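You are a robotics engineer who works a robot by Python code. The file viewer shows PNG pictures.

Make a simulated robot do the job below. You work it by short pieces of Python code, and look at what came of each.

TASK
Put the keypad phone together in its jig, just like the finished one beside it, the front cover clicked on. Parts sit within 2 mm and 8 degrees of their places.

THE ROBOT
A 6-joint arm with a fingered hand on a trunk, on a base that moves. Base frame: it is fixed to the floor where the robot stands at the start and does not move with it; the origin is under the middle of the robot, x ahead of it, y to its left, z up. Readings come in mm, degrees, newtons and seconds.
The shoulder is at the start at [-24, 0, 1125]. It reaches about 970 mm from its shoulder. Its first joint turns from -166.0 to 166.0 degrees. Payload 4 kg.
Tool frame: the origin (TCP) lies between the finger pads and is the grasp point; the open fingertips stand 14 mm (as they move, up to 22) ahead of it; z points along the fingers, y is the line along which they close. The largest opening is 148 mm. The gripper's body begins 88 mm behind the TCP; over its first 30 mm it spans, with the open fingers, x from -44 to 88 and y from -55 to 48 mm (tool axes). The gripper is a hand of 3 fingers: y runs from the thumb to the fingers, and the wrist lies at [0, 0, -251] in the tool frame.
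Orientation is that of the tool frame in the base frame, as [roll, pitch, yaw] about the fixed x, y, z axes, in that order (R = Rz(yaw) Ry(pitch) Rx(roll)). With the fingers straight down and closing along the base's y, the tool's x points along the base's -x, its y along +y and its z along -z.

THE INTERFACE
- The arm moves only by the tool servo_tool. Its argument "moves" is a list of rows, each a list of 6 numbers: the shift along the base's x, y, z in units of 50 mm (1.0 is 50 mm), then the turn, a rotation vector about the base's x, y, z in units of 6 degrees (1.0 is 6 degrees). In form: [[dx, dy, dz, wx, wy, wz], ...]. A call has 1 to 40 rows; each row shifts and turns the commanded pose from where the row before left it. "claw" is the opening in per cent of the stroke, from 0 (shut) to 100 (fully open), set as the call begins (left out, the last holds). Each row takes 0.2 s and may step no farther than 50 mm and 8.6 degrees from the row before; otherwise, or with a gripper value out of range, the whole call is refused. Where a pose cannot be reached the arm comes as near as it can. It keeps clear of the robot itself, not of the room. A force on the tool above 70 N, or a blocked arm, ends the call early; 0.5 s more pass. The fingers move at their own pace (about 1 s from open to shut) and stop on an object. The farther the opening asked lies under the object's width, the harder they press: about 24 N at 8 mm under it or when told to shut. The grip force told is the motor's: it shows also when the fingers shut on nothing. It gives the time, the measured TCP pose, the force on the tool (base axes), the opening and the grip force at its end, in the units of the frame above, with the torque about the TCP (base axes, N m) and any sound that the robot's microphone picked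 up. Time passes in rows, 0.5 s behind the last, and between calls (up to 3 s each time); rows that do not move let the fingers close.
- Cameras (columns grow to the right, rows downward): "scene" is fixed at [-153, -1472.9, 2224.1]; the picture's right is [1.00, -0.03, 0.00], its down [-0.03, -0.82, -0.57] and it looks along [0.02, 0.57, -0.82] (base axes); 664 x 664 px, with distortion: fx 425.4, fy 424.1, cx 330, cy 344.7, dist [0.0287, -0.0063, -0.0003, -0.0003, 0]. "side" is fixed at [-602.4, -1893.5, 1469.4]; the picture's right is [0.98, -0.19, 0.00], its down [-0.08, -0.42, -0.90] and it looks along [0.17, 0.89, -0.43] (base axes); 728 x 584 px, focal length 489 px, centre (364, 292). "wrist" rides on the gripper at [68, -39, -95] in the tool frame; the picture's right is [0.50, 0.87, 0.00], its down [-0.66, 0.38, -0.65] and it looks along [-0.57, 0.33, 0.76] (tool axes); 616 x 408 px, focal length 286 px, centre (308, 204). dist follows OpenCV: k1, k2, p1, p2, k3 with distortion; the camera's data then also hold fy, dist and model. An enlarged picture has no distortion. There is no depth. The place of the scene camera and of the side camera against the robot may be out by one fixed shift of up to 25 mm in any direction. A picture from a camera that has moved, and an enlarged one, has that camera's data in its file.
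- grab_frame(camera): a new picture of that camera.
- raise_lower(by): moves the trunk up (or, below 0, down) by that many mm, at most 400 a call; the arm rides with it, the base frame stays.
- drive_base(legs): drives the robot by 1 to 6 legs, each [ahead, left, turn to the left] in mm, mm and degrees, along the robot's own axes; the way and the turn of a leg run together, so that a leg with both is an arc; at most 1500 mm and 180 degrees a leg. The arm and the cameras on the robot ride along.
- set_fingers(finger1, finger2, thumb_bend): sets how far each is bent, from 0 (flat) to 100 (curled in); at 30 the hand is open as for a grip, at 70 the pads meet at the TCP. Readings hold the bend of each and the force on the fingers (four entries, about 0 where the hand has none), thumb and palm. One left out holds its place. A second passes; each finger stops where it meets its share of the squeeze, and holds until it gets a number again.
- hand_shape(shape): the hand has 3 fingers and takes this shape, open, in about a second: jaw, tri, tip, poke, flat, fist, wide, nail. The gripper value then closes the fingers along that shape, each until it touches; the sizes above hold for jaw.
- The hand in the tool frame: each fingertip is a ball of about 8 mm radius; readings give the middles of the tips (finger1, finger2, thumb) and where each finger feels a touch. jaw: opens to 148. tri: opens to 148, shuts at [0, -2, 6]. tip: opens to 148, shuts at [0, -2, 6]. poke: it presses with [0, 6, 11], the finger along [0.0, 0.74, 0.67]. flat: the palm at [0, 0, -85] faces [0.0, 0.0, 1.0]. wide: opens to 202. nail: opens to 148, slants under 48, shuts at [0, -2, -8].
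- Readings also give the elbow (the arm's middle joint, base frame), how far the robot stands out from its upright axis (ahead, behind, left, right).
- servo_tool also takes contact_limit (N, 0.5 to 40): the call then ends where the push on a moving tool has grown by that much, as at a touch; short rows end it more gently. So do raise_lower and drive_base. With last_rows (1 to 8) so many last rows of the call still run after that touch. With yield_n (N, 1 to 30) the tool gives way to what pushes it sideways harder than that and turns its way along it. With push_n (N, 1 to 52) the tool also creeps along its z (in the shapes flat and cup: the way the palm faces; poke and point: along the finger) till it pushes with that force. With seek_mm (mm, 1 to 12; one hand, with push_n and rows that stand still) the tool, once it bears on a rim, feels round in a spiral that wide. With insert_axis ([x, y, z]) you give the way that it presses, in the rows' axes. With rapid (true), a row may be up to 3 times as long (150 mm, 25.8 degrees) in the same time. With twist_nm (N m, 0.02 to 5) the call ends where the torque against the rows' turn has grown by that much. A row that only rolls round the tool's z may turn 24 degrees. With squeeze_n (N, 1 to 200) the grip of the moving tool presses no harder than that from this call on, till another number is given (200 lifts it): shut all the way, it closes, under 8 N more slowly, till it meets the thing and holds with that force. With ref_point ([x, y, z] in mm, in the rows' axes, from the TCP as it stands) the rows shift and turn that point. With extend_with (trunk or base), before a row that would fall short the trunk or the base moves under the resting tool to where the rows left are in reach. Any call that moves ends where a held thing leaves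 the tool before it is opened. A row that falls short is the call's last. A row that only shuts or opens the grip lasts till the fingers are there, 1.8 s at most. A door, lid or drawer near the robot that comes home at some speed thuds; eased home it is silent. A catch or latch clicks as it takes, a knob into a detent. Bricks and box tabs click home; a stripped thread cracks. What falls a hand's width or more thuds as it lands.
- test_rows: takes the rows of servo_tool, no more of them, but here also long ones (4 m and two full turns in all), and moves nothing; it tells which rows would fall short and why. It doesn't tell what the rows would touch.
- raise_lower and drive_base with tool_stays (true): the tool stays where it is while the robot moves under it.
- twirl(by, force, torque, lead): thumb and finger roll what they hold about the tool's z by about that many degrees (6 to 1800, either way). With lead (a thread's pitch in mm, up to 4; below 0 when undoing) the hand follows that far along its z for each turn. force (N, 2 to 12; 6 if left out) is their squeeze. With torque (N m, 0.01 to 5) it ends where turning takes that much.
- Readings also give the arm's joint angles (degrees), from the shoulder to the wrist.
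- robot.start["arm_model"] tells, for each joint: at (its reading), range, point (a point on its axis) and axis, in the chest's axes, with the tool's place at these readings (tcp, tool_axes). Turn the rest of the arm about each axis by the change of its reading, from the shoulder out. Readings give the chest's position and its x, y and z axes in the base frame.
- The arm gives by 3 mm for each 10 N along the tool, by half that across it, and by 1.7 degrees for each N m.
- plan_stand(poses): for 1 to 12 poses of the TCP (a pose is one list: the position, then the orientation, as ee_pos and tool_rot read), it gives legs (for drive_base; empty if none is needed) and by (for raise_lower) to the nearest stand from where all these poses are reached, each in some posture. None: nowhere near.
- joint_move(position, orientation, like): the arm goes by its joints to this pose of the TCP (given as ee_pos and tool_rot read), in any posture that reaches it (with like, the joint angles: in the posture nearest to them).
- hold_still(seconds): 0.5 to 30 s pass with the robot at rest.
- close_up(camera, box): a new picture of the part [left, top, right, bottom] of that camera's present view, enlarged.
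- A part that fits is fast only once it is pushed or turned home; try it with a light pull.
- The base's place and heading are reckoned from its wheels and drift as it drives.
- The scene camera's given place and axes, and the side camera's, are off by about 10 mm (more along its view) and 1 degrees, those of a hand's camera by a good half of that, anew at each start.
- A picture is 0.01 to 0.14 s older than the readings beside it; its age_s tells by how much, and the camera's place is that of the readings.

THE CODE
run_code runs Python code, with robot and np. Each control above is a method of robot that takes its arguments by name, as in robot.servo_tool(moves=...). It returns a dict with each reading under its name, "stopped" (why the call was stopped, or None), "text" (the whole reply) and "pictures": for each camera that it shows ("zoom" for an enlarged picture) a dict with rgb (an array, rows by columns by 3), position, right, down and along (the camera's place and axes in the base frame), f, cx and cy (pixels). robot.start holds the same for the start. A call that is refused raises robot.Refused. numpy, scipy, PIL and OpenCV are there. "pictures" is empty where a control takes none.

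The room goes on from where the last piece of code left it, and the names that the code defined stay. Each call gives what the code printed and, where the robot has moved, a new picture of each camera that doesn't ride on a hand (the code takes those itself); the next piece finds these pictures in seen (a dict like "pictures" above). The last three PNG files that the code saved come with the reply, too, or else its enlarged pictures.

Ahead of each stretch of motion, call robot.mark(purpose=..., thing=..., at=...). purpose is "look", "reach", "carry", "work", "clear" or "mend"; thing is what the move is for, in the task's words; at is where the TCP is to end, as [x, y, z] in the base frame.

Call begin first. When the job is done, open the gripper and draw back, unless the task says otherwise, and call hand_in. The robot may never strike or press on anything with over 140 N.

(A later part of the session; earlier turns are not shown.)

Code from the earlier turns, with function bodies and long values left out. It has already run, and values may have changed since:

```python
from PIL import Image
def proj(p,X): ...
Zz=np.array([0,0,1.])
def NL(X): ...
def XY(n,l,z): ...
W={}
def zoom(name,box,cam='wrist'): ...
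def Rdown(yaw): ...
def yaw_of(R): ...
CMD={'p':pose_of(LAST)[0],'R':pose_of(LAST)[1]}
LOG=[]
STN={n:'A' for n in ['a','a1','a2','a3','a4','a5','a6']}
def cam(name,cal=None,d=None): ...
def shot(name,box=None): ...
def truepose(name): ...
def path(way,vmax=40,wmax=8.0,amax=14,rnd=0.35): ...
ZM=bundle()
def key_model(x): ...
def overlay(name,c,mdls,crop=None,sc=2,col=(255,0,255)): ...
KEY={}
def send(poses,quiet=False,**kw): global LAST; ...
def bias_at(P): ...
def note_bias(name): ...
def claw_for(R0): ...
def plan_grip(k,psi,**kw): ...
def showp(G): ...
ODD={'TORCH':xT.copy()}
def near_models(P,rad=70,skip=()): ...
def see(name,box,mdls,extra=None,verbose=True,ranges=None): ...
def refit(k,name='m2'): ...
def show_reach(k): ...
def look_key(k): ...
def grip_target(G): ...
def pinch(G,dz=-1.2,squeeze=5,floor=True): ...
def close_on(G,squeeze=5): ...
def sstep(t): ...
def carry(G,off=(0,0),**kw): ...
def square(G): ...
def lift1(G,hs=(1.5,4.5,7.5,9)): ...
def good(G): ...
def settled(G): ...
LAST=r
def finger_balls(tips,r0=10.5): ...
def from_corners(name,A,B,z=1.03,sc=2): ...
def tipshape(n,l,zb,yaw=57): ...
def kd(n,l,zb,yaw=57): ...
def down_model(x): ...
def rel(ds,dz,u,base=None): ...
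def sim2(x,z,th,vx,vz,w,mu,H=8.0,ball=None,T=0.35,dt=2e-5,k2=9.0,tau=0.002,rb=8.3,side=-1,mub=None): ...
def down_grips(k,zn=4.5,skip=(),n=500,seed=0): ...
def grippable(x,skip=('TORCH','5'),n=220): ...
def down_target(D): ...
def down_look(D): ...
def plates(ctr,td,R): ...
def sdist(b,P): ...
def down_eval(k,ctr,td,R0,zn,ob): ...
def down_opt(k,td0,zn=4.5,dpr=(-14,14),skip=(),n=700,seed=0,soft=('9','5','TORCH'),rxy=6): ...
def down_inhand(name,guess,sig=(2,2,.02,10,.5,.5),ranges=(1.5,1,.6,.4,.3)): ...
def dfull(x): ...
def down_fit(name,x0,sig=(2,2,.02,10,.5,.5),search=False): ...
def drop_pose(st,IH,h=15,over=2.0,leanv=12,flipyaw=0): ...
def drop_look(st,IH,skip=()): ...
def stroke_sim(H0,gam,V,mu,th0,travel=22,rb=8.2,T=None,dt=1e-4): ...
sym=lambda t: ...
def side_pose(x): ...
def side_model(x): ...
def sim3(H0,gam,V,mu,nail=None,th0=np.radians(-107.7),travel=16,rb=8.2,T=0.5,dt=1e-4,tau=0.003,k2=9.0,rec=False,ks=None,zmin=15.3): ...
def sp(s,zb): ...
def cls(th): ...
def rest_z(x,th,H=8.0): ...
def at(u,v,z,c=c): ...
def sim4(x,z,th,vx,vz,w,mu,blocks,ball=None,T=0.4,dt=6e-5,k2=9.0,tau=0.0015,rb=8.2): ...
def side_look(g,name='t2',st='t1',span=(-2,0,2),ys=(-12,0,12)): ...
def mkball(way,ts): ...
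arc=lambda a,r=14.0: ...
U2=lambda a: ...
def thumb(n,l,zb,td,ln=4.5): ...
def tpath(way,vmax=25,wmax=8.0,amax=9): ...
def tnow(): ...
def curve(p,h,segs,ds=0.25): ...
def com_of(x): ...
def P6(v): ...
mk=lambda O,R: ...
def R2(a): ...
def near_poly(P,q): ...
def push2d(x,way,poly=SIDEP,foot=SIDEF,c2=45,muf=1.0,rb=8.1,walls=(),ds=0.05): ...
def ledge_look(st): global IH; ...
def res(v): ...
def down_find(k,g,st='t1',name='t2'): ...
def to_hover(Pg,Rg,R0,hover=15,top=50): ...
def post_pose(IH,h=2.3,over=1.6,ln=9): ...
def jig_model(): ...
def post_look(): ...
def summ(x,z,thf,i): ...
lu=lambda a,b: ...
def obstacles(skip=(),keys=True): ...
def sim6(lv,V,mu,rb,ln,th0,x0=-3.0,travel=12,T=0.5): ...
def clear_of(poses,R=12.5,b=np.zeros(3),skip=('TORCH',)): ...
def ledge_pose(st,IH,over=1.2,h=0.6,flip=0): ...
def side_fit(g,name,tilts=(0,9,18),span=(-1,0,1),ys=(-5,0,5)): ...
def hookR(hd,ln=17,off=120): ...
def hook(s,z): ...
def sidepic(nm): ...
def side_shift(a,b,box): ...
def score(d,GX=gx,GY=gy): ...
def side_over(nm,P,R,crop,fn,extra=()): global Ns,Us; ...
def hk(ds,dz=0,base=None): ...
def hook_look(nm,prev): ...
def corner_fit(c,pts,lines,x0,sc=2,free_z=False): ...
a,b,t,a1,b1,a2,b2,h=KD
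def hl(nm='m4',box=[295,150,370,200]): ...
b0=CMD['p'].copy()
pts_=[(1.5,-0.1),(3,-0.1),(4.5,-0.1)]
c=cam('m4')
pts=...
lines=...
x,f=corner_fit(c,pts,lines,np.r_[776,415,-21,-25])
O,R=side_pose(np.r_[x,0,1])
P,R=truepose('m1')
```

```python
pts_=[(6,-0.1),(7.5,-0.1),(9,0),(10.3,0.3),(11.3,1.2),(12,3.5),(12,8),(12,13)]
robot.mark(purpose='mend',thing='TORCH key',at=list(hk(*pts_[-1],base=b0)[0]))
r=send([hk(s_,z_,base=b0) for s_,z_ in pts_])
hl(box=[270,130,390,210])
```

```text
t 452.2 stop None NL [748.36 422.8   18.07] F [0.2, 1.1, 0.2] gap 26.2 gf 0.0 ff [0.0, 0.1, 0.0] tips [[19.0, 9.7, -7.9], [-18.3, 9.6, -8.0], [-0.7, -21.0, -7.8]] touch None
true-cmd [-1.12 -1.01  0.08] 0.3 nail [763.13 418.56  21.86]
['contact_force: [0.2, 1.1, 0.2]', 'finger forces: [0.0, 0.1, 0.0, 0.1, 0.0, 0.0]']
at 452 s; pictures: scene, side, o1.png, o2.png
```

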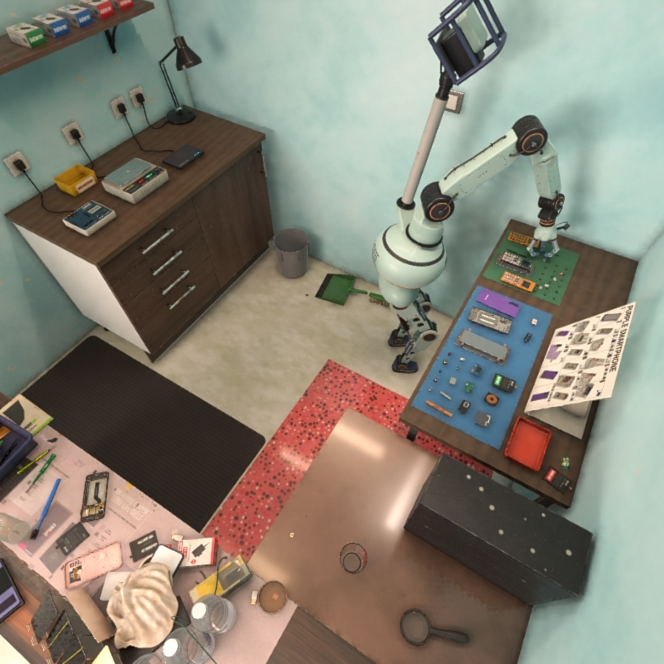

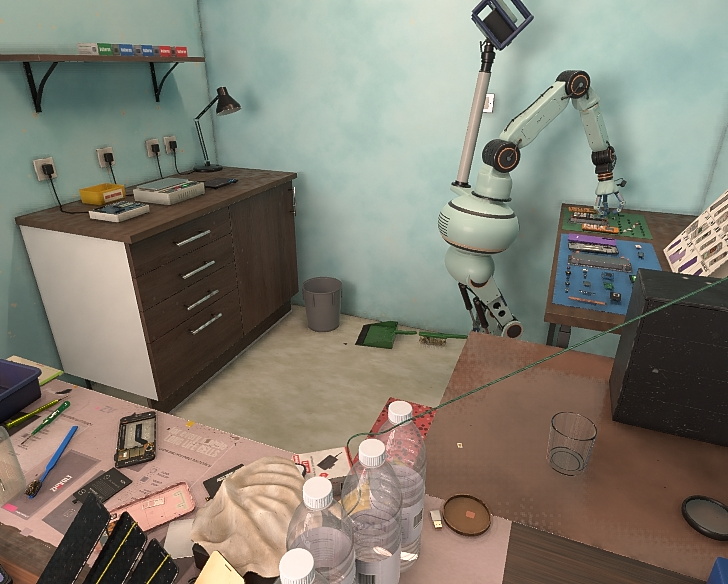

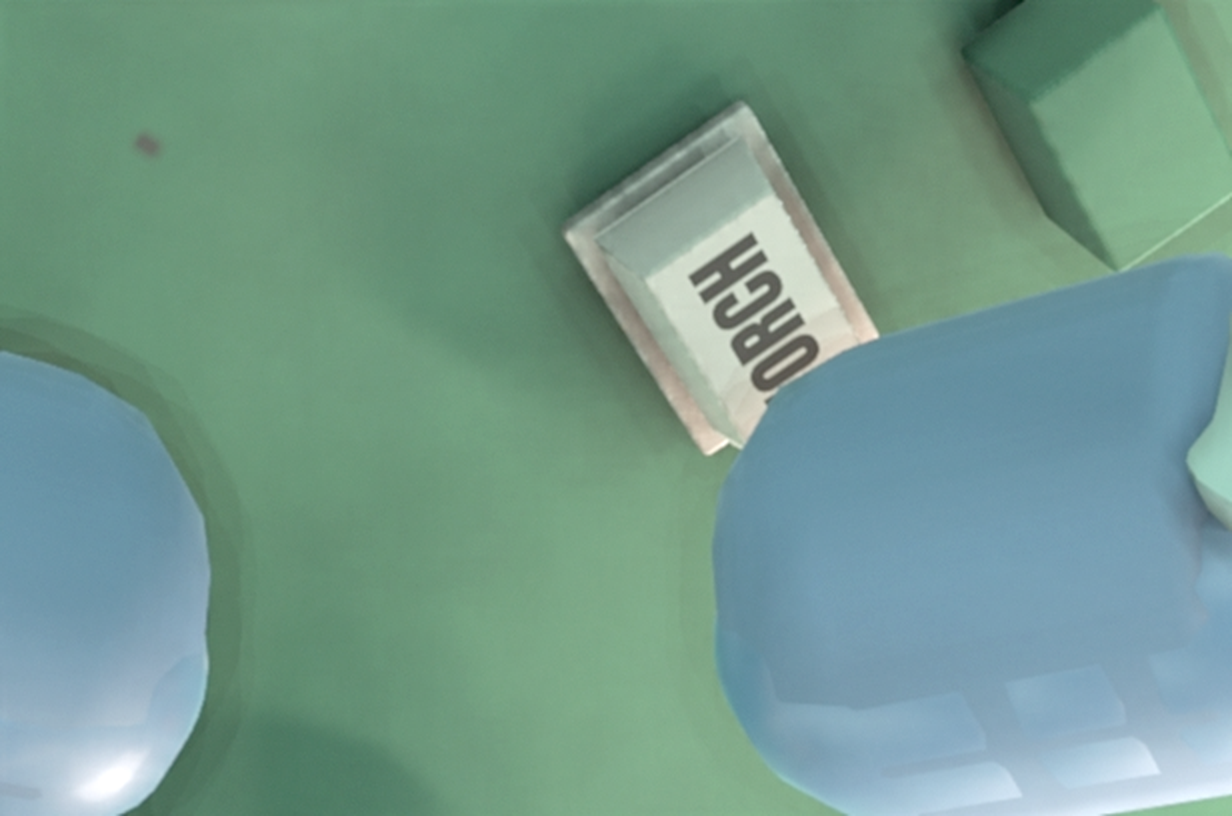

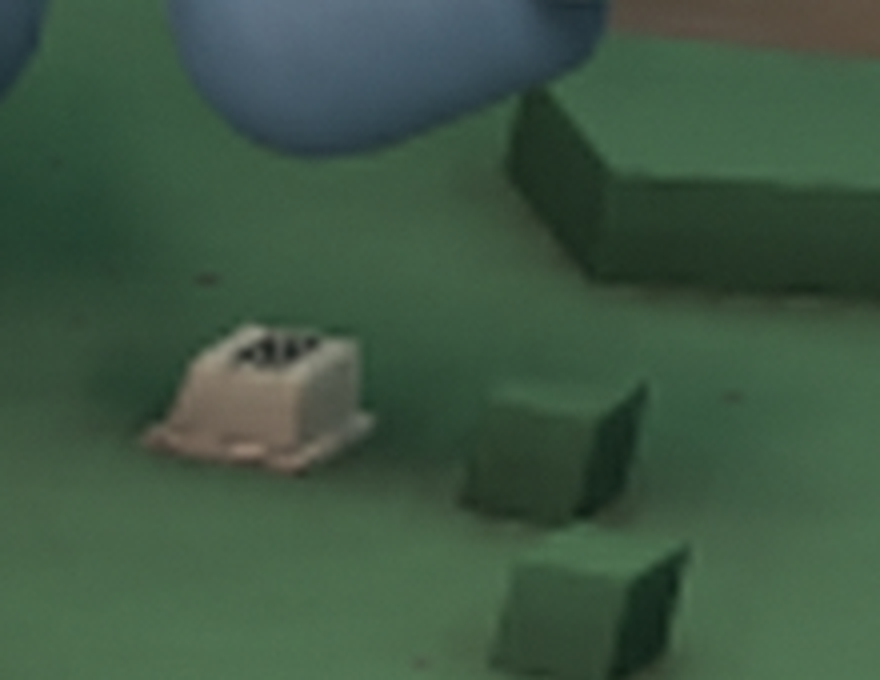

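```python
ODD.pop('TORCH',None)
KEY['TORCH']=np.array([770.3,417.0,851.33,159.,0,0])
shot('m2',[280,130,384,199]);STN['m2']='m1'
refit('TORCH');refit('TORCH');print(KEY['TORCH'])
Image.fromarray(overlay('m2',cam('m2'),[key_model(KEY['TORCH'])],sc=1.5)).save('o1.png')
```

```text
key TORCH moved [-0.49  0.14 -0.01  0.81 -0.   -0.  ] 0.99 245
key TORCH moved [-0.   -0.   -0.01  0.   -0.   -0.  ] 0.99 245
[769.81 417.13 851.32 159.81  -0.    -0.  ]
at 452 s; pictures: o1.png
```

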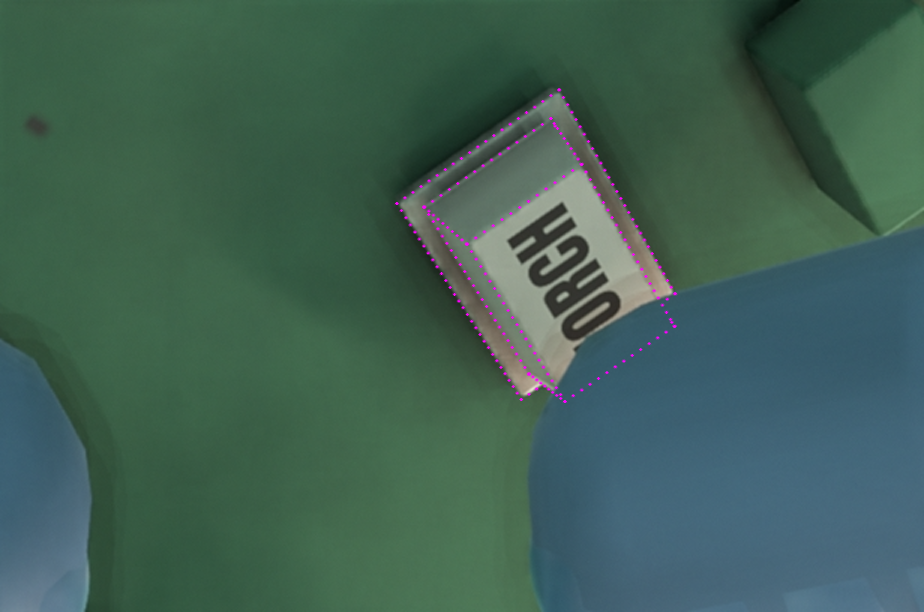

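```python
G0=plan_grip('TORCH',0,rng_xy=8,Rmax=26,dpmax=8);G1=plan_grip('TORCH',180,rng_xy=8,Rmax=26,dpmax=8)
for G in (G0,G1):
    G['zk']=0.0;Pg,Rg=grip_target(G);print(NL(Pg),yaw_of(Rg))
print(yaw_of(CMD['R']),LAST['joint angles'])
print([ (l[0][0].round(1),l[2]['fingertips']) for l in LOG[-40:-8:4]])
```

```text
grip TORCH 0 [ 1.2  0.1 -0.1 18.5] own/pre/fin [5.3 1.3 1.5] st(0, 0) J7 45
grip TORCH 180 [ 3.1 -8.   8.  21.5] own/pre/fin [3.  0.3 0.3] st(0, 0) J7 -143
[771.09 416.57 851.32] 36.701061672151596
[767.1  426.27 851.32] -135.1919527753562
-22.6 [-1.0, 31.9, 0.0, 110.6, -36.1, 24.0, 147.0]
[(array([ 786. , -197. ,  904.8]), [[70.8, 40.3, 6.1], [-70.4, 41.7, 6.4], [0.2, -81.7, 5.5]]), (array([ 875.4, -202.7,  878.6]), [[70.8, 40.3, 6.1], [-70.4, 41.7, 6.4], [0.2, -81.7, 5.5]]), (array([ 855.8, -135.4,  854.4]), [[19.2, 10.4, -8.3], [-19.2, 11.5, -7.9], [-0.3, -21.8, -7.7]]), (array([ 832.7, -149.9,  863.4]), [[19.3, 11.2, -8.5], [-18.8, 10.4, -7.2], [-0.3, -22.7, -8.1]]), (array([ 902.6, -188.4,  878.2]), [[71.3, 41.2, 5.4], [-70.7, 40.9, 6.4], [-0.4, -81.7, 6.5]]), (array([ 835.4, -127.1,  855.3]), [[15.0, 9.2, -7.6], [-16.2, 9.1, -7.9], [-0.1, -17.7, -8.5]]), (array([795.5, -98.6, 880. ]), [[10.5, 6.1, -8.7], [-10.4, 6.3, -8.6], [0.2, -12.6, -8.6]]), (array([806.2, -81.6, 854.7]), [[11.0, 6.7, -8.4], [-11.2, 6.6, -8.6], [-0.5, -11.4, -8.2]])]
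at 452 s; pictures: none, as the robot has not moved
```

```python
def reach2(G,claw=True,hover=17,via=()):
    k=G['k'];Pg,Rg=grip_target(G);robot.mark(purpose='reach',thing=f'key {k}',at=Pg.tolist());b=bias_at(Pg)
    kw=dict(claw=claw_for(G['p'][3])) if claw else {}
    send(path(list(via)+[(Pg-b+Zz*hover,Rg)],vmax=42,amax=15),**kw)
    see('m1',[160,45,460,244],near_models(Pg,rad=85));note_bias('m1')
    c=cam('m1');uv=proj(dict(c,f=286.2,cx=308,cy=204),XY(*KEY[k][:3])+Zz*3)[0]
    shot('m2',[uv[0]-52,uv[1]-34.5,uv[0]+52,uv[1]+34.5]);STN['m2']='m1'
    refit(k);show_reach(k)
G=G0;Pg,Rg=grip_target(G)
# keep the present opening's direction safe: closing from R21 to R18.5 goes by way of a wider opening
reach2(G,hover=19)
```

```text
t 454.8 stop None NL [769.95 416.55  18.27] F [-0.1, -0.5, -0.1] gap 21.5 gf 0.0 ff [0.0, 0.0, 0.0] tips [[16.0, 9.1, -7.8], [-16.2, 9.5, -7.6], [-0.5, -19.0, -7.6]] touch None
loc m1 n 98 inl 0.58 d [-0.1   0.94 -0.89 -0.03 -0.    0.01] | true-cmd [-1.9  -0.9   0.21]
key TORCH moved [ 0.05  0.02 -0.01  0.13 -0.    0.  ] 0.98 256
at 455 s; pictures: scene, side, o1.png
```

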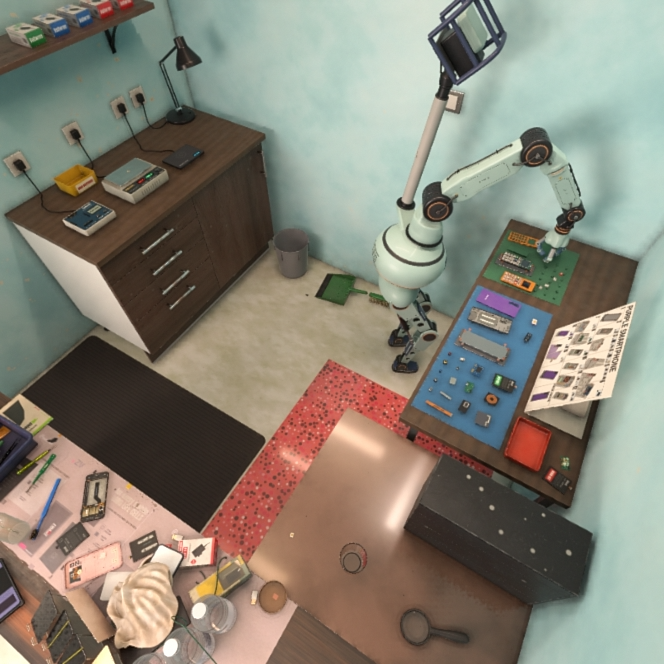

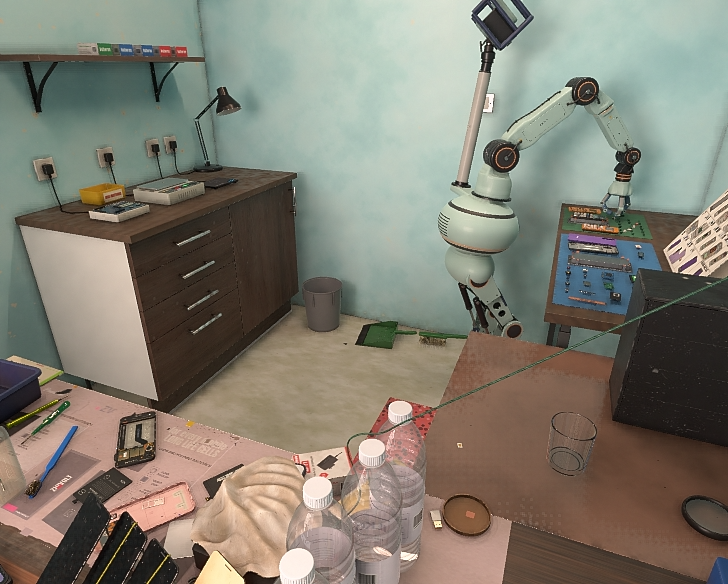

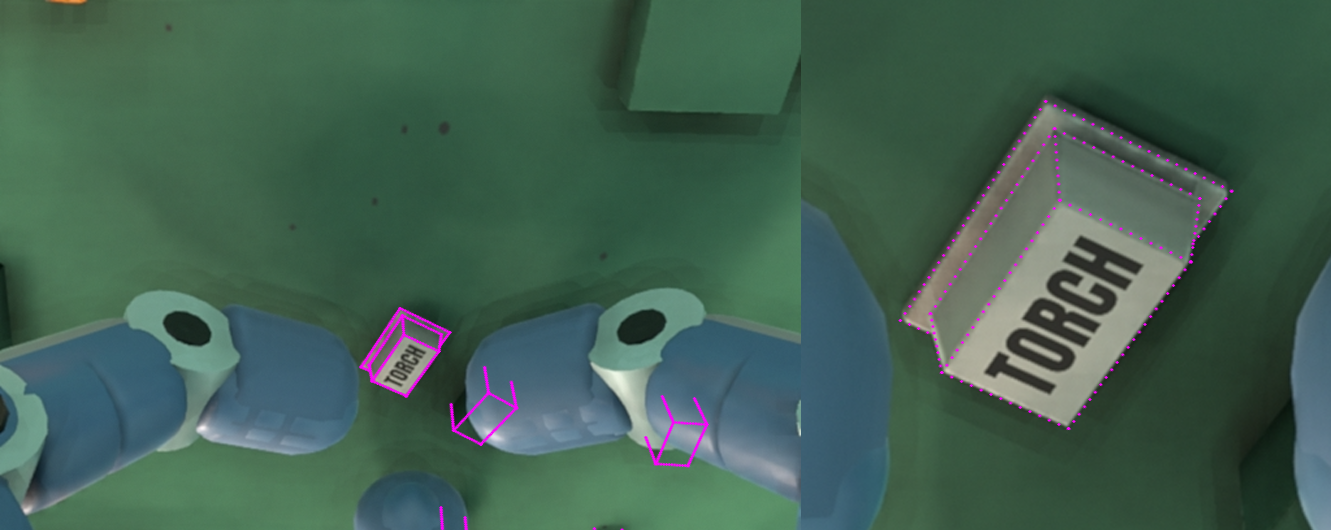

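```python
info=pinch(G);print(info,G['ih'][0],square(G),good(G))
```

```text
t 455.9 stop None NL [770.67 416.54  -0.03] F [-0.5, 0.2, 3.2] gap 21.9 gf 0.0 ff [0.6, 0.1, 2.0] tips [[16.0, 9.1, -7.8], [-16.2, 9.5, -7.6], [-0.5, -19.0, -7.6]] touch [[15.8, 10.2, -0.2], None, [0.1, -17.2, 0.7]]
t 457.0 stop None NL [770.8  416.15   0.07] F [-0.41, -0.16, 2.66] gap 10.4 gf 4.9 ff [5.3, 6.6, 3.5] tips [[11.6, 5.8, -7.8], [-11.7, 5.8, -7.8], [0.6, -12.7, -8.6]] touch [[8.4, 2.5, -0.6], [-8.2, 4.0, -0.8], [-2.9, -7.2, -1.9]]
in hand TORCH [ 0.07 -2.25 -0.24] rot [3.74 0.65 0.64] {'ncc0': 0.74, 'ncc': 0.97, 'vis': 0.78, 'n': 108, 'inl': 0.95}
grip good: True turn 0.6
{'ncc0': 0.74, 'ncc': 0.97, 'vis': 0.78, 'n': 108, 'inl': 0.95} [ 0.07 -2.25 -0.24] 0.6375695686943276 True
at 457 s; pictures: scene, side, o2.png
```

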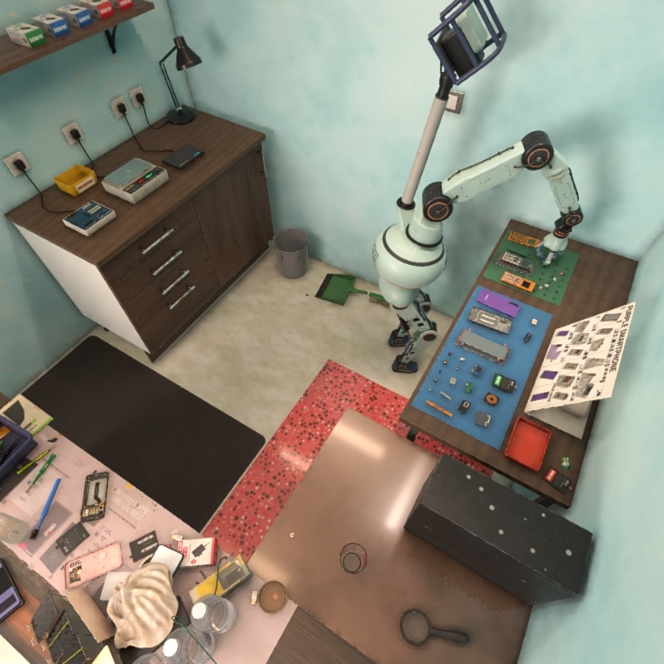

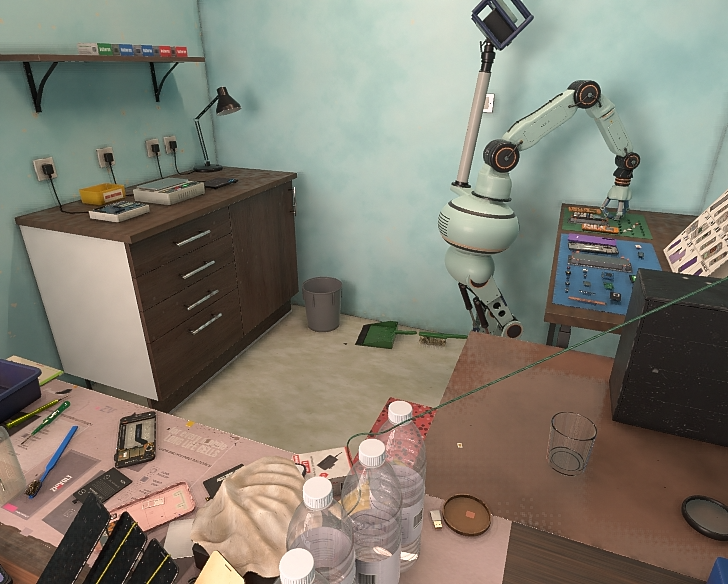

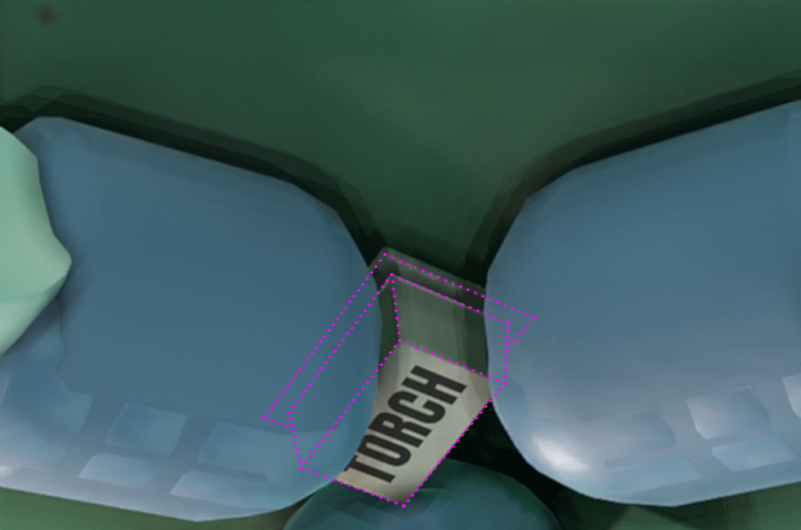

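```python
ok=lift1(G);print(ok,settled(G))
if ok or settled(G):
    carry(G);showp(G)
```

```text
t 458.6 stop stopped in row 4: the held thing left the tool; the commanded pose is now the measured one NL [771.56 417.     7.67] F [0.3, -0.6, 1.7] gap 0.0 gf 4.3 ff [0.0, 0.0, 0.1] tips [[7.1, 4.4, -6.6], [-6.4, 4.5, -7.0], [0.1, -8.8, -7.2]] touch None
False False
at 459 s; pictures: scene, side
```

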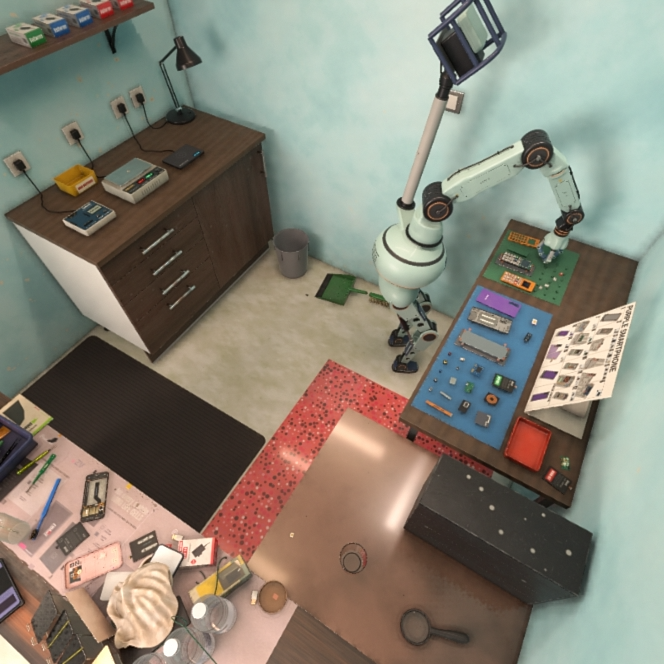

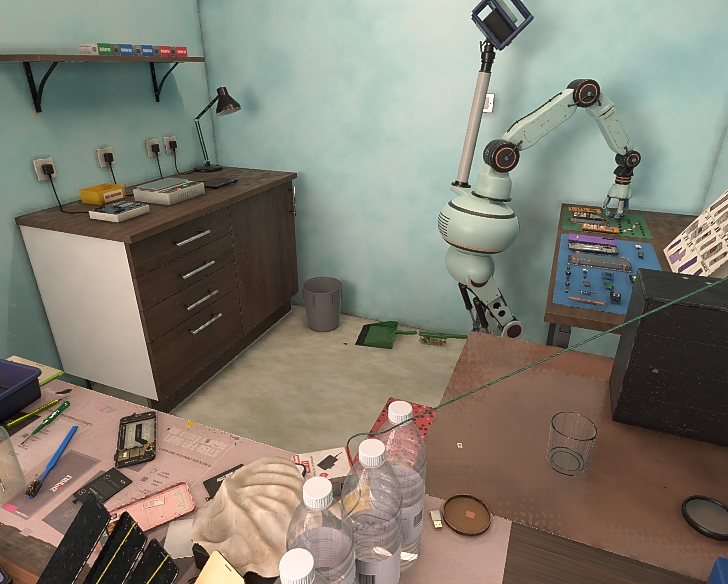

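```python
shot('m1');Image.fromarray(W['m1']['rgb']).resize((1232,816),Image.LANCZOS).save('o1.png')
sidepic('sF');Image.fromarray(W['sF']['rgb']).save('o2.png')
p=zoom('sG',[530,235,575,275],'scene');Image.fromarray(p['rgb']).save('o3.png')
```

```text
at 459 s; pictures: o1.png, o2.png, o3.png
```

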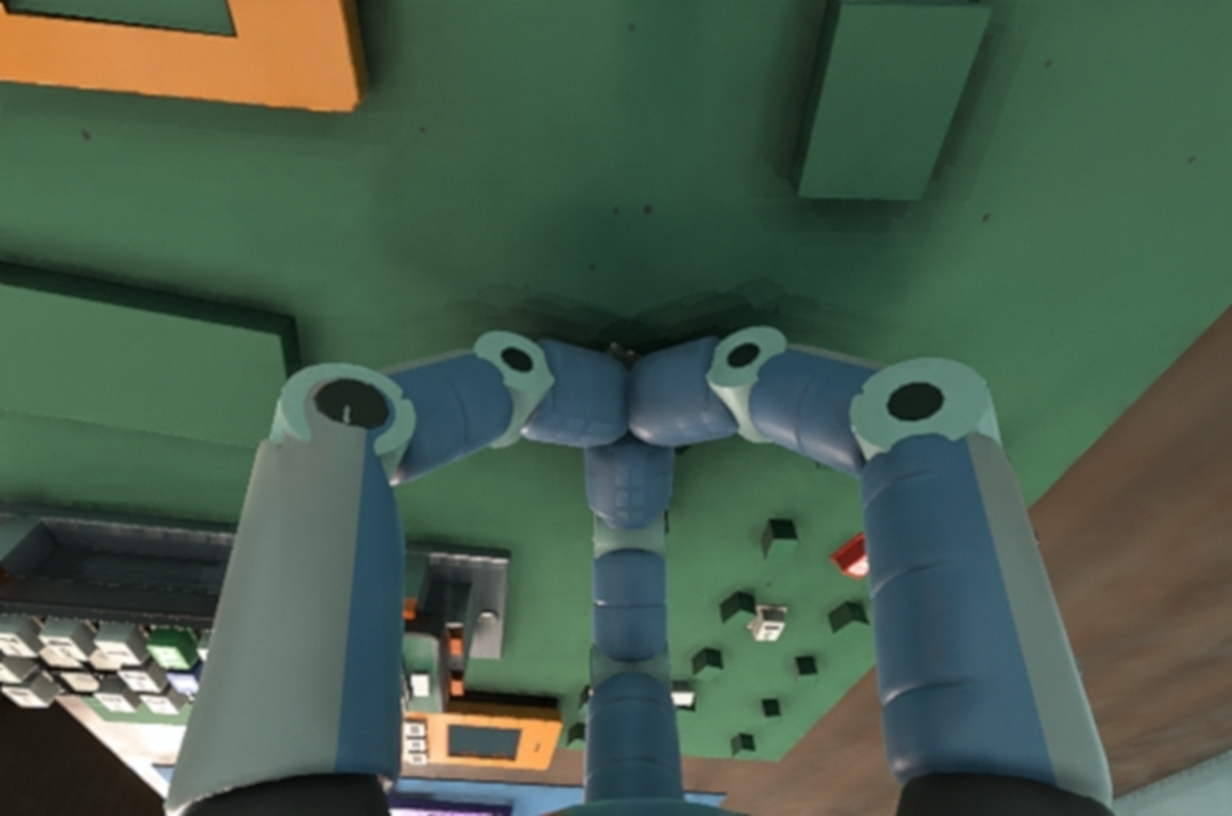

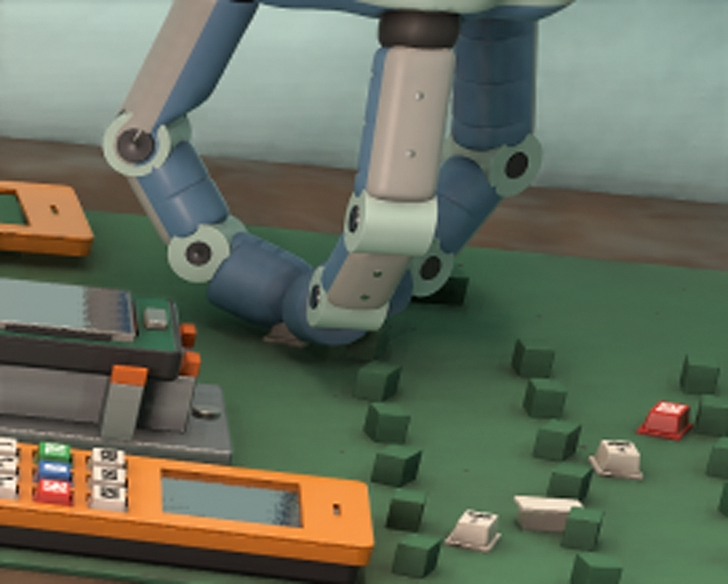

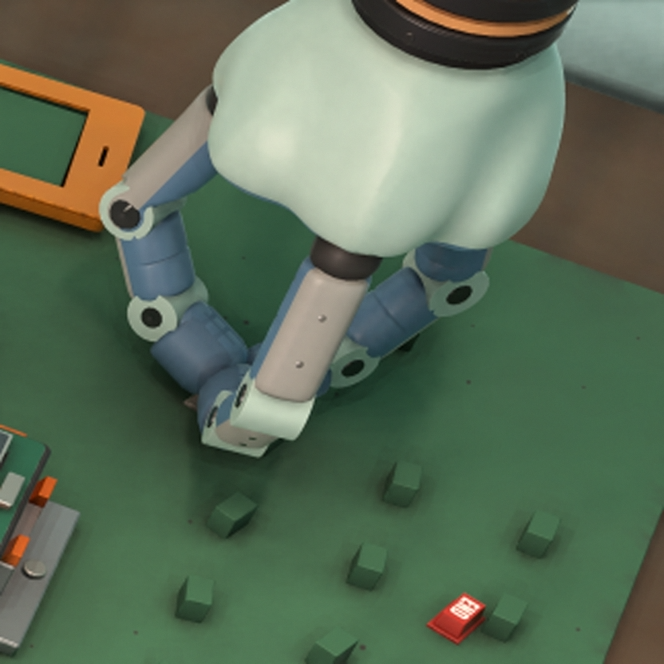

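```python
for i,l in enumerate(LOG):
    kw=l[1];r=l[2]
    if kw.get('claw')==0 and r.get('shape')=='nail':
        pr=LOG[i-1][2];nx=LOG[i+1][2] if i+1<len(LOG) else r
        print(i,round(r['t']),kw.get('squeeze_n'),kw.get('push_n'),'pre Fz',pr['contact_force'][2],'pre ff',[pr['finger forces'][j] for j in(0,1,4)],'| Fz',r.get('mean force',r['contact_force'])[2],'gap',r['finger_gap'],'ff',[r['finger forces'][j] for j in(0,1,4)],'tz',[None if t_ is None else t_[2] for t_ in (r.get('touch') or [None]*3)[:3]],'-> gap',nx['finger_gap'],'LOST' if nx['stopped'] else '')
```

```text
17 37 5 3 pre Fz 1.4 pre ff [0.0, 0.1, 0.9] | Fz 3.02 gap 10.5 ff [6.0, 5.2, 4.2] tz [-1.0, -1.0, -2.3] -> gap 10.4 
29 50 5 None pre Fz 1.3 pre ff [0.1, 0.1, 2.6] | Fz 2.68 gap 37.5 ff [7.7, 5.8, 6.2] tz [-2.2, -3.9, -2.3] -> gap 37.6 
49 88 5 None pre Fz 1.9 pre ff [0.7, 1.0, 0.4] | Fz 2.72 gap 9.9 ff [6.1, 6.0, 4.2] tz [-1.6, -1.1, -2.1] -> gap 9.9 
57 99 5 None pre Fz 2.3 pre ff [1.7, 0.7, 0.5] | Fz 3.86 gap 10.8 ff [6.0, 6.8, 5.4] tz [-1.4, -0.6, -2.4] -> gap 9.0 
65 111 5 None pre Fz 2.0 pre ff [0.5, 0.7, 0.0] | Fz 1.53 gap 9.6 ff [4.3, 5.1, 7.3] tz [-1.2, -0.5, -2.7] -> gap 9.1 
73 121 5 None pre Fz 2.4 pre ff [2.1, 0.0, 0.0] | Fz 1.65 gap 11.0 ff [5.7, 4.8, 4.2] tz [-1.7, -1.1, -2.4] -> gap 0.1 LOST
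77 129 5 None pre Fz 2.2 pre ff [1.0, 1.1, 0.3] | Fz 2.82 gap 11.1 ff [5.6, 4.3, 4.0] tz [-1.0, -1.3, -2.2] -> gap 0.2 LOST
83 140 5 None pre Fz 1.5 pre ff [1.0, 0.2, 1.3] | Fz 4.07 gap 9.8 ff [6.5, 6.0, 6.0] tz [-1.5, -0.5, -2.0] -> gap 9.8 
96 159 5 None pre Fz -0.3 pre ff [1.0, 0.9, 0.0] | Fz 0.75 gap 4.5 ff [3.9, 4.0, 2.1] tz [-1.7, -0.3, -1.3] -> gap 20.7 
99 165 5 None pre Fz 4.4 pre ff [0.8, 1.0, 2.3] | Fz 4.6 gap 11.8 ff [6.7, 5.4, 4.2] tz [-1.0, -2.1, -0.9] -> gap 11.6 
102 166 12 None pre Fz 3.4 pre ff [6.9, 3.8, 4.6] | Fz 2.39 gap 11.5 ff [10.9, 7.8, 8.5] tz [-1.8, -1.7, -0.7] -> gap 18.4 
105 170 5 None pre Fz 0.1 pre ff [0.0, 0.0, 0.0] | Fz 0.87 gap 6.4 ff [4.9, 4.1, 4.0] tz [-0.6, -0.8, -1.4] -> gap 6.1 
111 179 4 None pre Fz -0.6 pre ff [0.0, 0.0, 0.0] | Fz 1.03 gap 6.5 ff [3.1, 3.0, 3.5] tz [-1.6, -1.3, -1.6] -> gap 6.5 
115 184 10 None pre Fz 0.5 pre ff [2.3, 2.9, 2.1] | Fz 0.03 gap 5.6 ff [5.6, 5.8, 5.3] tz [-1.1, -1.6, -0.5] -> gap 5.6 
128 204 5 None pre Fz 4.4 pre ff [1.5, 2.2, 1.3] | Fz 4.18 gap 11.5 ff [4.9, 5.0, 4.4] tz [-2.0, -2.0, -1.5] -> gap 11.1 
138 219 5 None pre Fz 1.1 pre ff [1.6, 0.2, 0.1] | Fz 3.32 gap 10.4 ff [6.1, 6.2, 4.5] tz [-1.5, -1.2, -1.5] -> gap 10.1 
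145 231 5 None pre Fz -0.2 pre ff [0.0, 0.0, 0.0] | Fz 0.58 gap 10.7 ff [6.5, 5.9, 5.4] tz [-2.0, -2.1, -3.1] -> gap 10.7 
152 243 5 None pre Fz 3.1 pre ff [1.1, 1.6, 0.7] | Fz 3.27 gap 11.7 ff [5.3, 5.0, 4.6] tz [-1.0, -1.1, -1.4] -> gap 11.8 
161 258 5 None pre Fz 0.8 pre ff [0.0, 0.0, 0.0] | Fz 0.91 gap 10.7 ff [6.0, 6.8, 5.1] tz [-1.5, -2.1, -3.3] -> gap 10.4 
175 275 5 None pre Fz 0.9 pre ff [0.2, 1.5, 0.3] | Fz 1.99 gap 8.9 ff [3.0, 3.2, 2.9] tz [-0.4, 0.0, -1.0] -> gap 10.7 
185 290 5 None pre Fz 2.5 pre ff [0.6, 1.6, 0.5] | Fz 3.27 gap 7.1 ff [4.4, 4.2, 4.2] tz [-0.3, -0.4, -1.0] -> gap 9.3 
195 305 5 None pre Fz 3.0 pre ff [1.0, 0.6, 0.9] | Fz 2.71 gap 9.2 ff [5.1, 5.1, 5.7] tz [0.2, -0.9, -2.8] -> gap 19.3 
198 309 5 None pre Fz 3.0 pre ff [0.1, 1.6, 0.3] | Fz 2.34 gap 10.3 ff [5.3, 5.0, 4.5] tz [-1.4, -0.5, -2.7] -> gap 10.3 
213 330 5 None pre Fz 2.7 pre ff [0.0, 1.0, 1.4] | Fz 2.76 gap 9.9 ff [5.0, 5.8, 3.6] tz [-1.6, -0.5, -2.9] -> gap 10.0 
238 368 3 None pre Fz 2.2 pre ff [0.0, 2.6, 0.0] | Fz 1.91 gap 8.8 ff [3.3, 4.4, 3.1] tz [-2.5, -2.3, -0.3] -> gap 9.1 
253 400 3 None pre Fz 0.4 pre ff [0.0, 0.0, 0.0] | Fz 0.58 gap 10.0 ff [4.3, 4.5, 3.1] tz [-1.8, -2.8, -2.0] -> gap 9.2 
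265 421 3 None pre Fz 0.2 pre ff [0.0, 0.1, 0.0] | Fz 0.23 gap 9.6 ff [5.1, 5.5, 1.5] tz [-1.6, -1.5, -1.0] -> gap 9.6 
272 432 3 None pre Fz -0.4 pre ff [0.1, 0.0, 0.0] | Fz 0.35 gap 8.2 ff [3.4, 3.8, 4.8] tz [-1.2, -1.1, -1.3] -> gap 7.7 
286 457 5 None pre Fz 3.2 pre ff [0.6, 0.1, 2.0] | Fz 2.66 gap 10.4 ff [5.3, 6.6, 3.5] tz [-0.6, -0.8, -1.9] -> gap 0.0 LOST
at 459 s; pictures: none, as the robot has not moved
```

```python
p0=CMD['p'].copy();R0=Rdown(yaw_of(CMD['R']))
robot.mark(purpose='mend',thing='TORCH key',at=(p0+Zz*9).tolist())
send([(p0+Zz*4,R0)],quiet=True);send([(p0+Zz*8,R0),(p0+Zz*9,R0)],claw=claw_for(19))
look_key('TORCH');print(KEY['TORCH'])
```

```text
t 460.1 stop None NL [772.4  417.18  17.37] F [-0.8, 0.0, 0.4] gap 19.2 gf 0.0 ff [0.0, 0.0, 0.0] tips [[15.7, 8.9, -7.4], [-16.1, 9.2, -8.2], [0.6, -19.0, -7.8]] touch None
loc m1 n 21 inl 0.26 d [-0.45  0.66 -0.23 -0.01 -0.01 -0.05] | true-cmd [ 0.44 -0.37 -0.6 ]
TORCH [-0.66  1.64 -0.01  0.06 -0.   -0.  ] {'ncc0': 0.79, 'ncc': 1.0, 'vis': 1.0, 'n': 268, 'inl': 0.91}
key TORCH moved [-0.02  0.   -0.01 -0.08 -0.   -0.  ] 0.99 215
[769.18 418.79 851.29 159.93  -0.01  -0.  ]
at 460 s; pictures: scene, side, o1.png
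```

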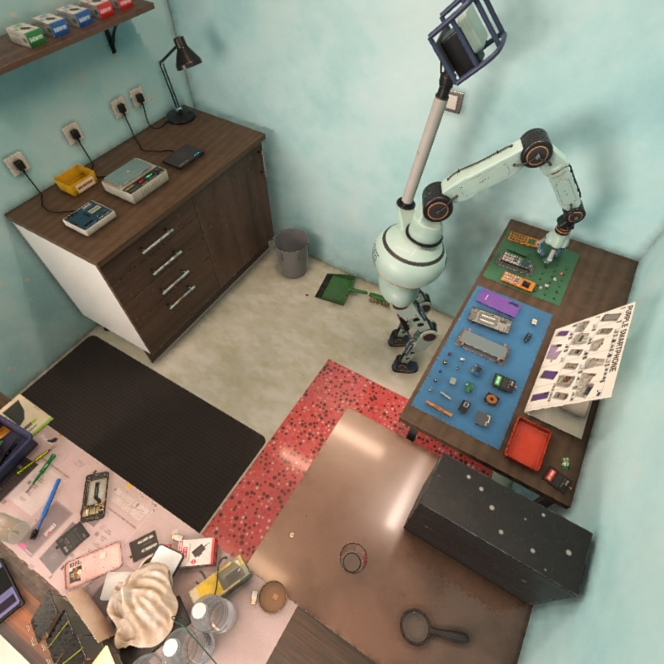

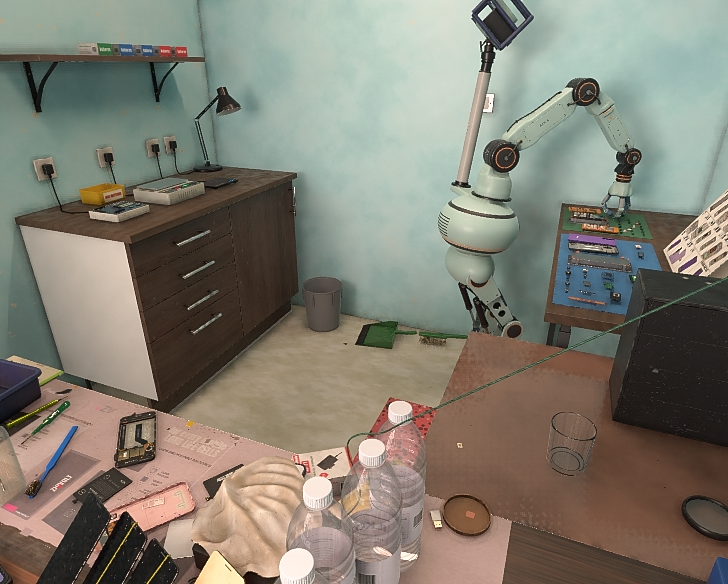

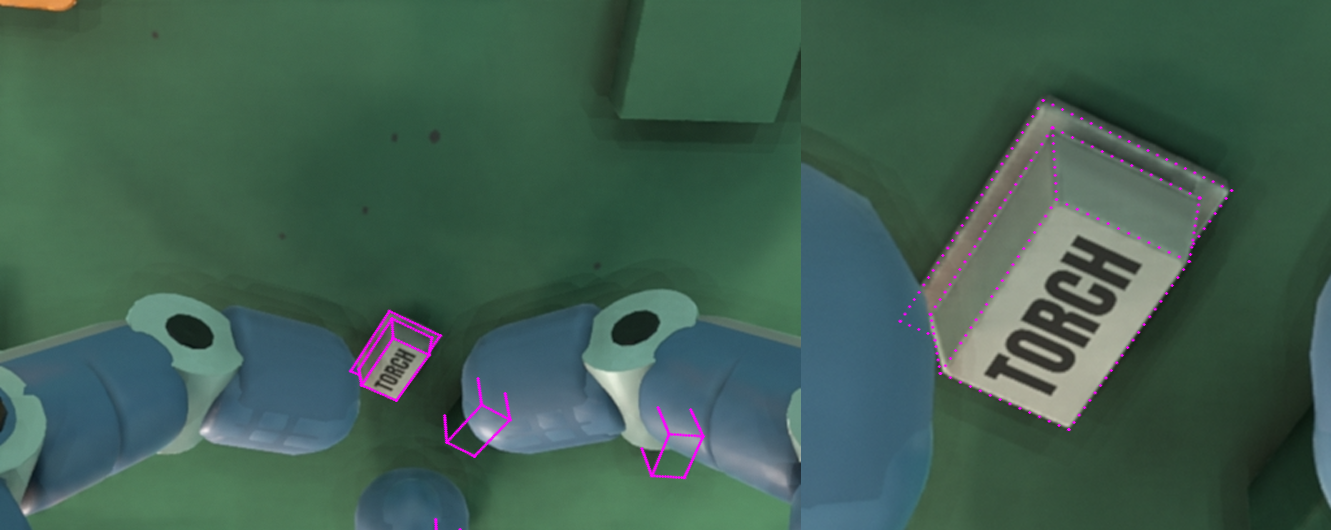

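```python
def pinch3(G,dz=-1.7,squeeze=5,wt=0.75):
    k=G['k'];Pg,Rg=grip_target(G);Pt,Rt=truepose('m1')
    b=wt*(Pt-CMD['p'])+(1-wt)*bias_at(Pg);Pc=Pg-b+Zz*dz
    r=send([(Pc+Zz*h,Rg) for h in (12,6,2.2,0.5,0)])
    tch=r.get('touch') or [None]*3;ff=[r['finger forces'][i] for i in (0,1,4)]
    if any(t_ is not None and t_[2]<-4 for t_ in tch[:3]) and sum(ff)>4: print('a finger stands on something');return None
    if min(ff)<0.4 and sum(ff)<4.5: r=send([(Pc-Zz*0.9,Rg)])
    return close_on(G,squeeze)
G=plan_grip('TORCH',0,rng_xy=8,Rmin=18.5,Rmax=19.2,dpmax=4);G['zk']=0.0
print(grip_target(G)[0],CMD['p'],bias_at(CMD['p']))
robot.mark(purpose='mend',thing='TORCH key',at=grip_target(G)[0].tolist())
info=pinch3(G);print(info,G['ih'][0],square(G),good(G))
```

```text
grip TORCH 0 [ 0.6  0.6  0.  18.9] own/pre/fin [5.6 1.5 1.5] st(0, 0) J7 45
[873.9  -69.64 851.29] [874.2 -70.5 868. ] [-1.01 -0.61  0.22]
t 461.4 stop None NL [771.52 417.8    0.47] F [0.6, -0.8, 4.0] gap 22.2 gf 0.1 ff [0.5, 1.8, 1.8] tips [[15.6, 9.7, -8.1], [-16.1, 9.2, -8.2], [0.6, -19.0, -7.8]] touch [[15.9, 10.3, 0.0], [-14.8, 9.2, -1.5], [-1.1, -17.6, -0.2]]
t 462.5 stop None NL [771.71 417.69   0.47] F [-0.11, -0.21, 4.39] gap 10.3 gf 4.9 ff [5.2, 5.4, 4.4] tips [[12.2, 7.2, -8.4], [-11.0, 6.7, -7.9], [0.0, -13.3, -8.1]] touch [[7.8, 4.1, -1.2], [-9.2, 3.9, -2.1], [-0.2, -9.0, -2.0]]
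in hand TORCH [ 0.2  -2.19 -0.29] rot [2.42 0.11 0.4 ] {'ncc0': 0.76, 'ncc': 0.97, 'vis': 0.79, 'n': 116, 'inl': 0.98}
grip good: True turn 0.4
{'ncc0': 0.76, 'ncc': 0.97, 'vis': 0.79, 'n': 116, 'inl': 0.98} [ 0.2  -2.19 -0.29] 0.39869619571522885 True
at 463 s; pictures: scene, side, o2.png
```

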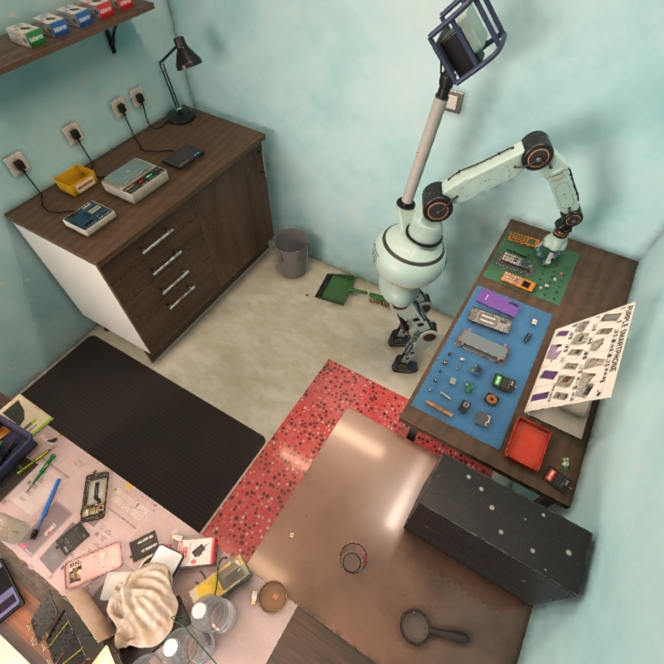

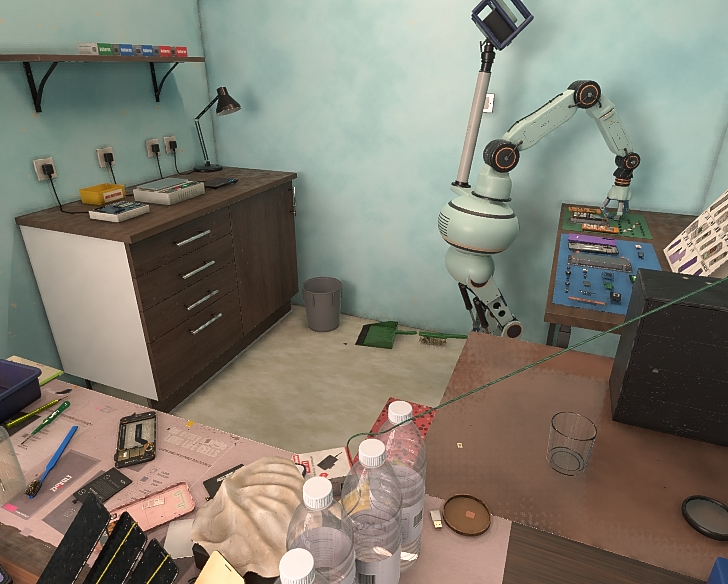

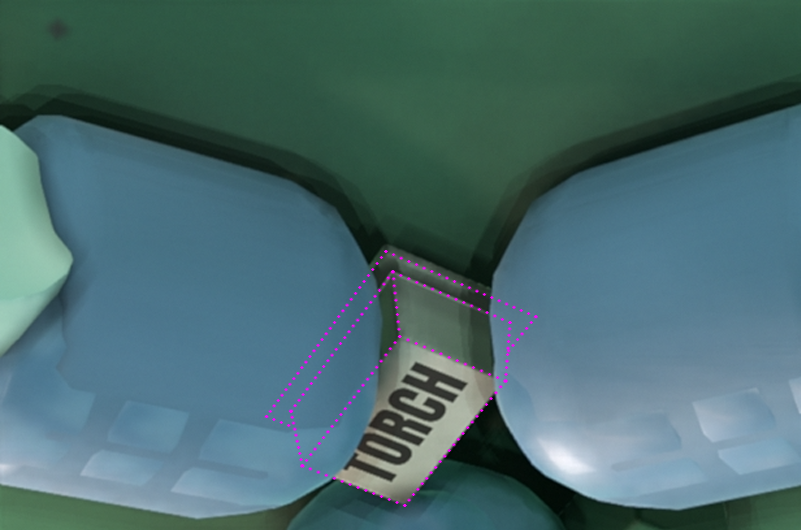

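```python
ok=lift1(G,hs=(1.0,2.2,3.8,5.5,6.5));print(ok,settled(G) if not LAST['stopped'] else None)
```

```text
t 463.9 stop None NL [770.94 418.5    3.87] F [0.5, -0.1, -0.4] gap 10.8 gf 4.5 ff [3.9, 3.6, 3.5] tips [[12.2, 7.2, -8.4], [-11.0, 6.7, -7.9], [0.0, -13.3, -8.1]] touch [[8.6, 3.2, -1.8], [-7.1, 3.1, -1.2], [0.4, -6.4, -1.8]]
in hand TORCH [ 0.12 -2.03 -0.29] rot [ 1.33  0.43 -0.33] {'ncc0': 0.77, 'ncc': 0.96, 'vis': 0.8, 'n': 117, 'inl': 0.86}
   apparent shift [-0.08  0.16 -0.  ]
True True
at 464 s; pictures: scene, side, o3.png
```

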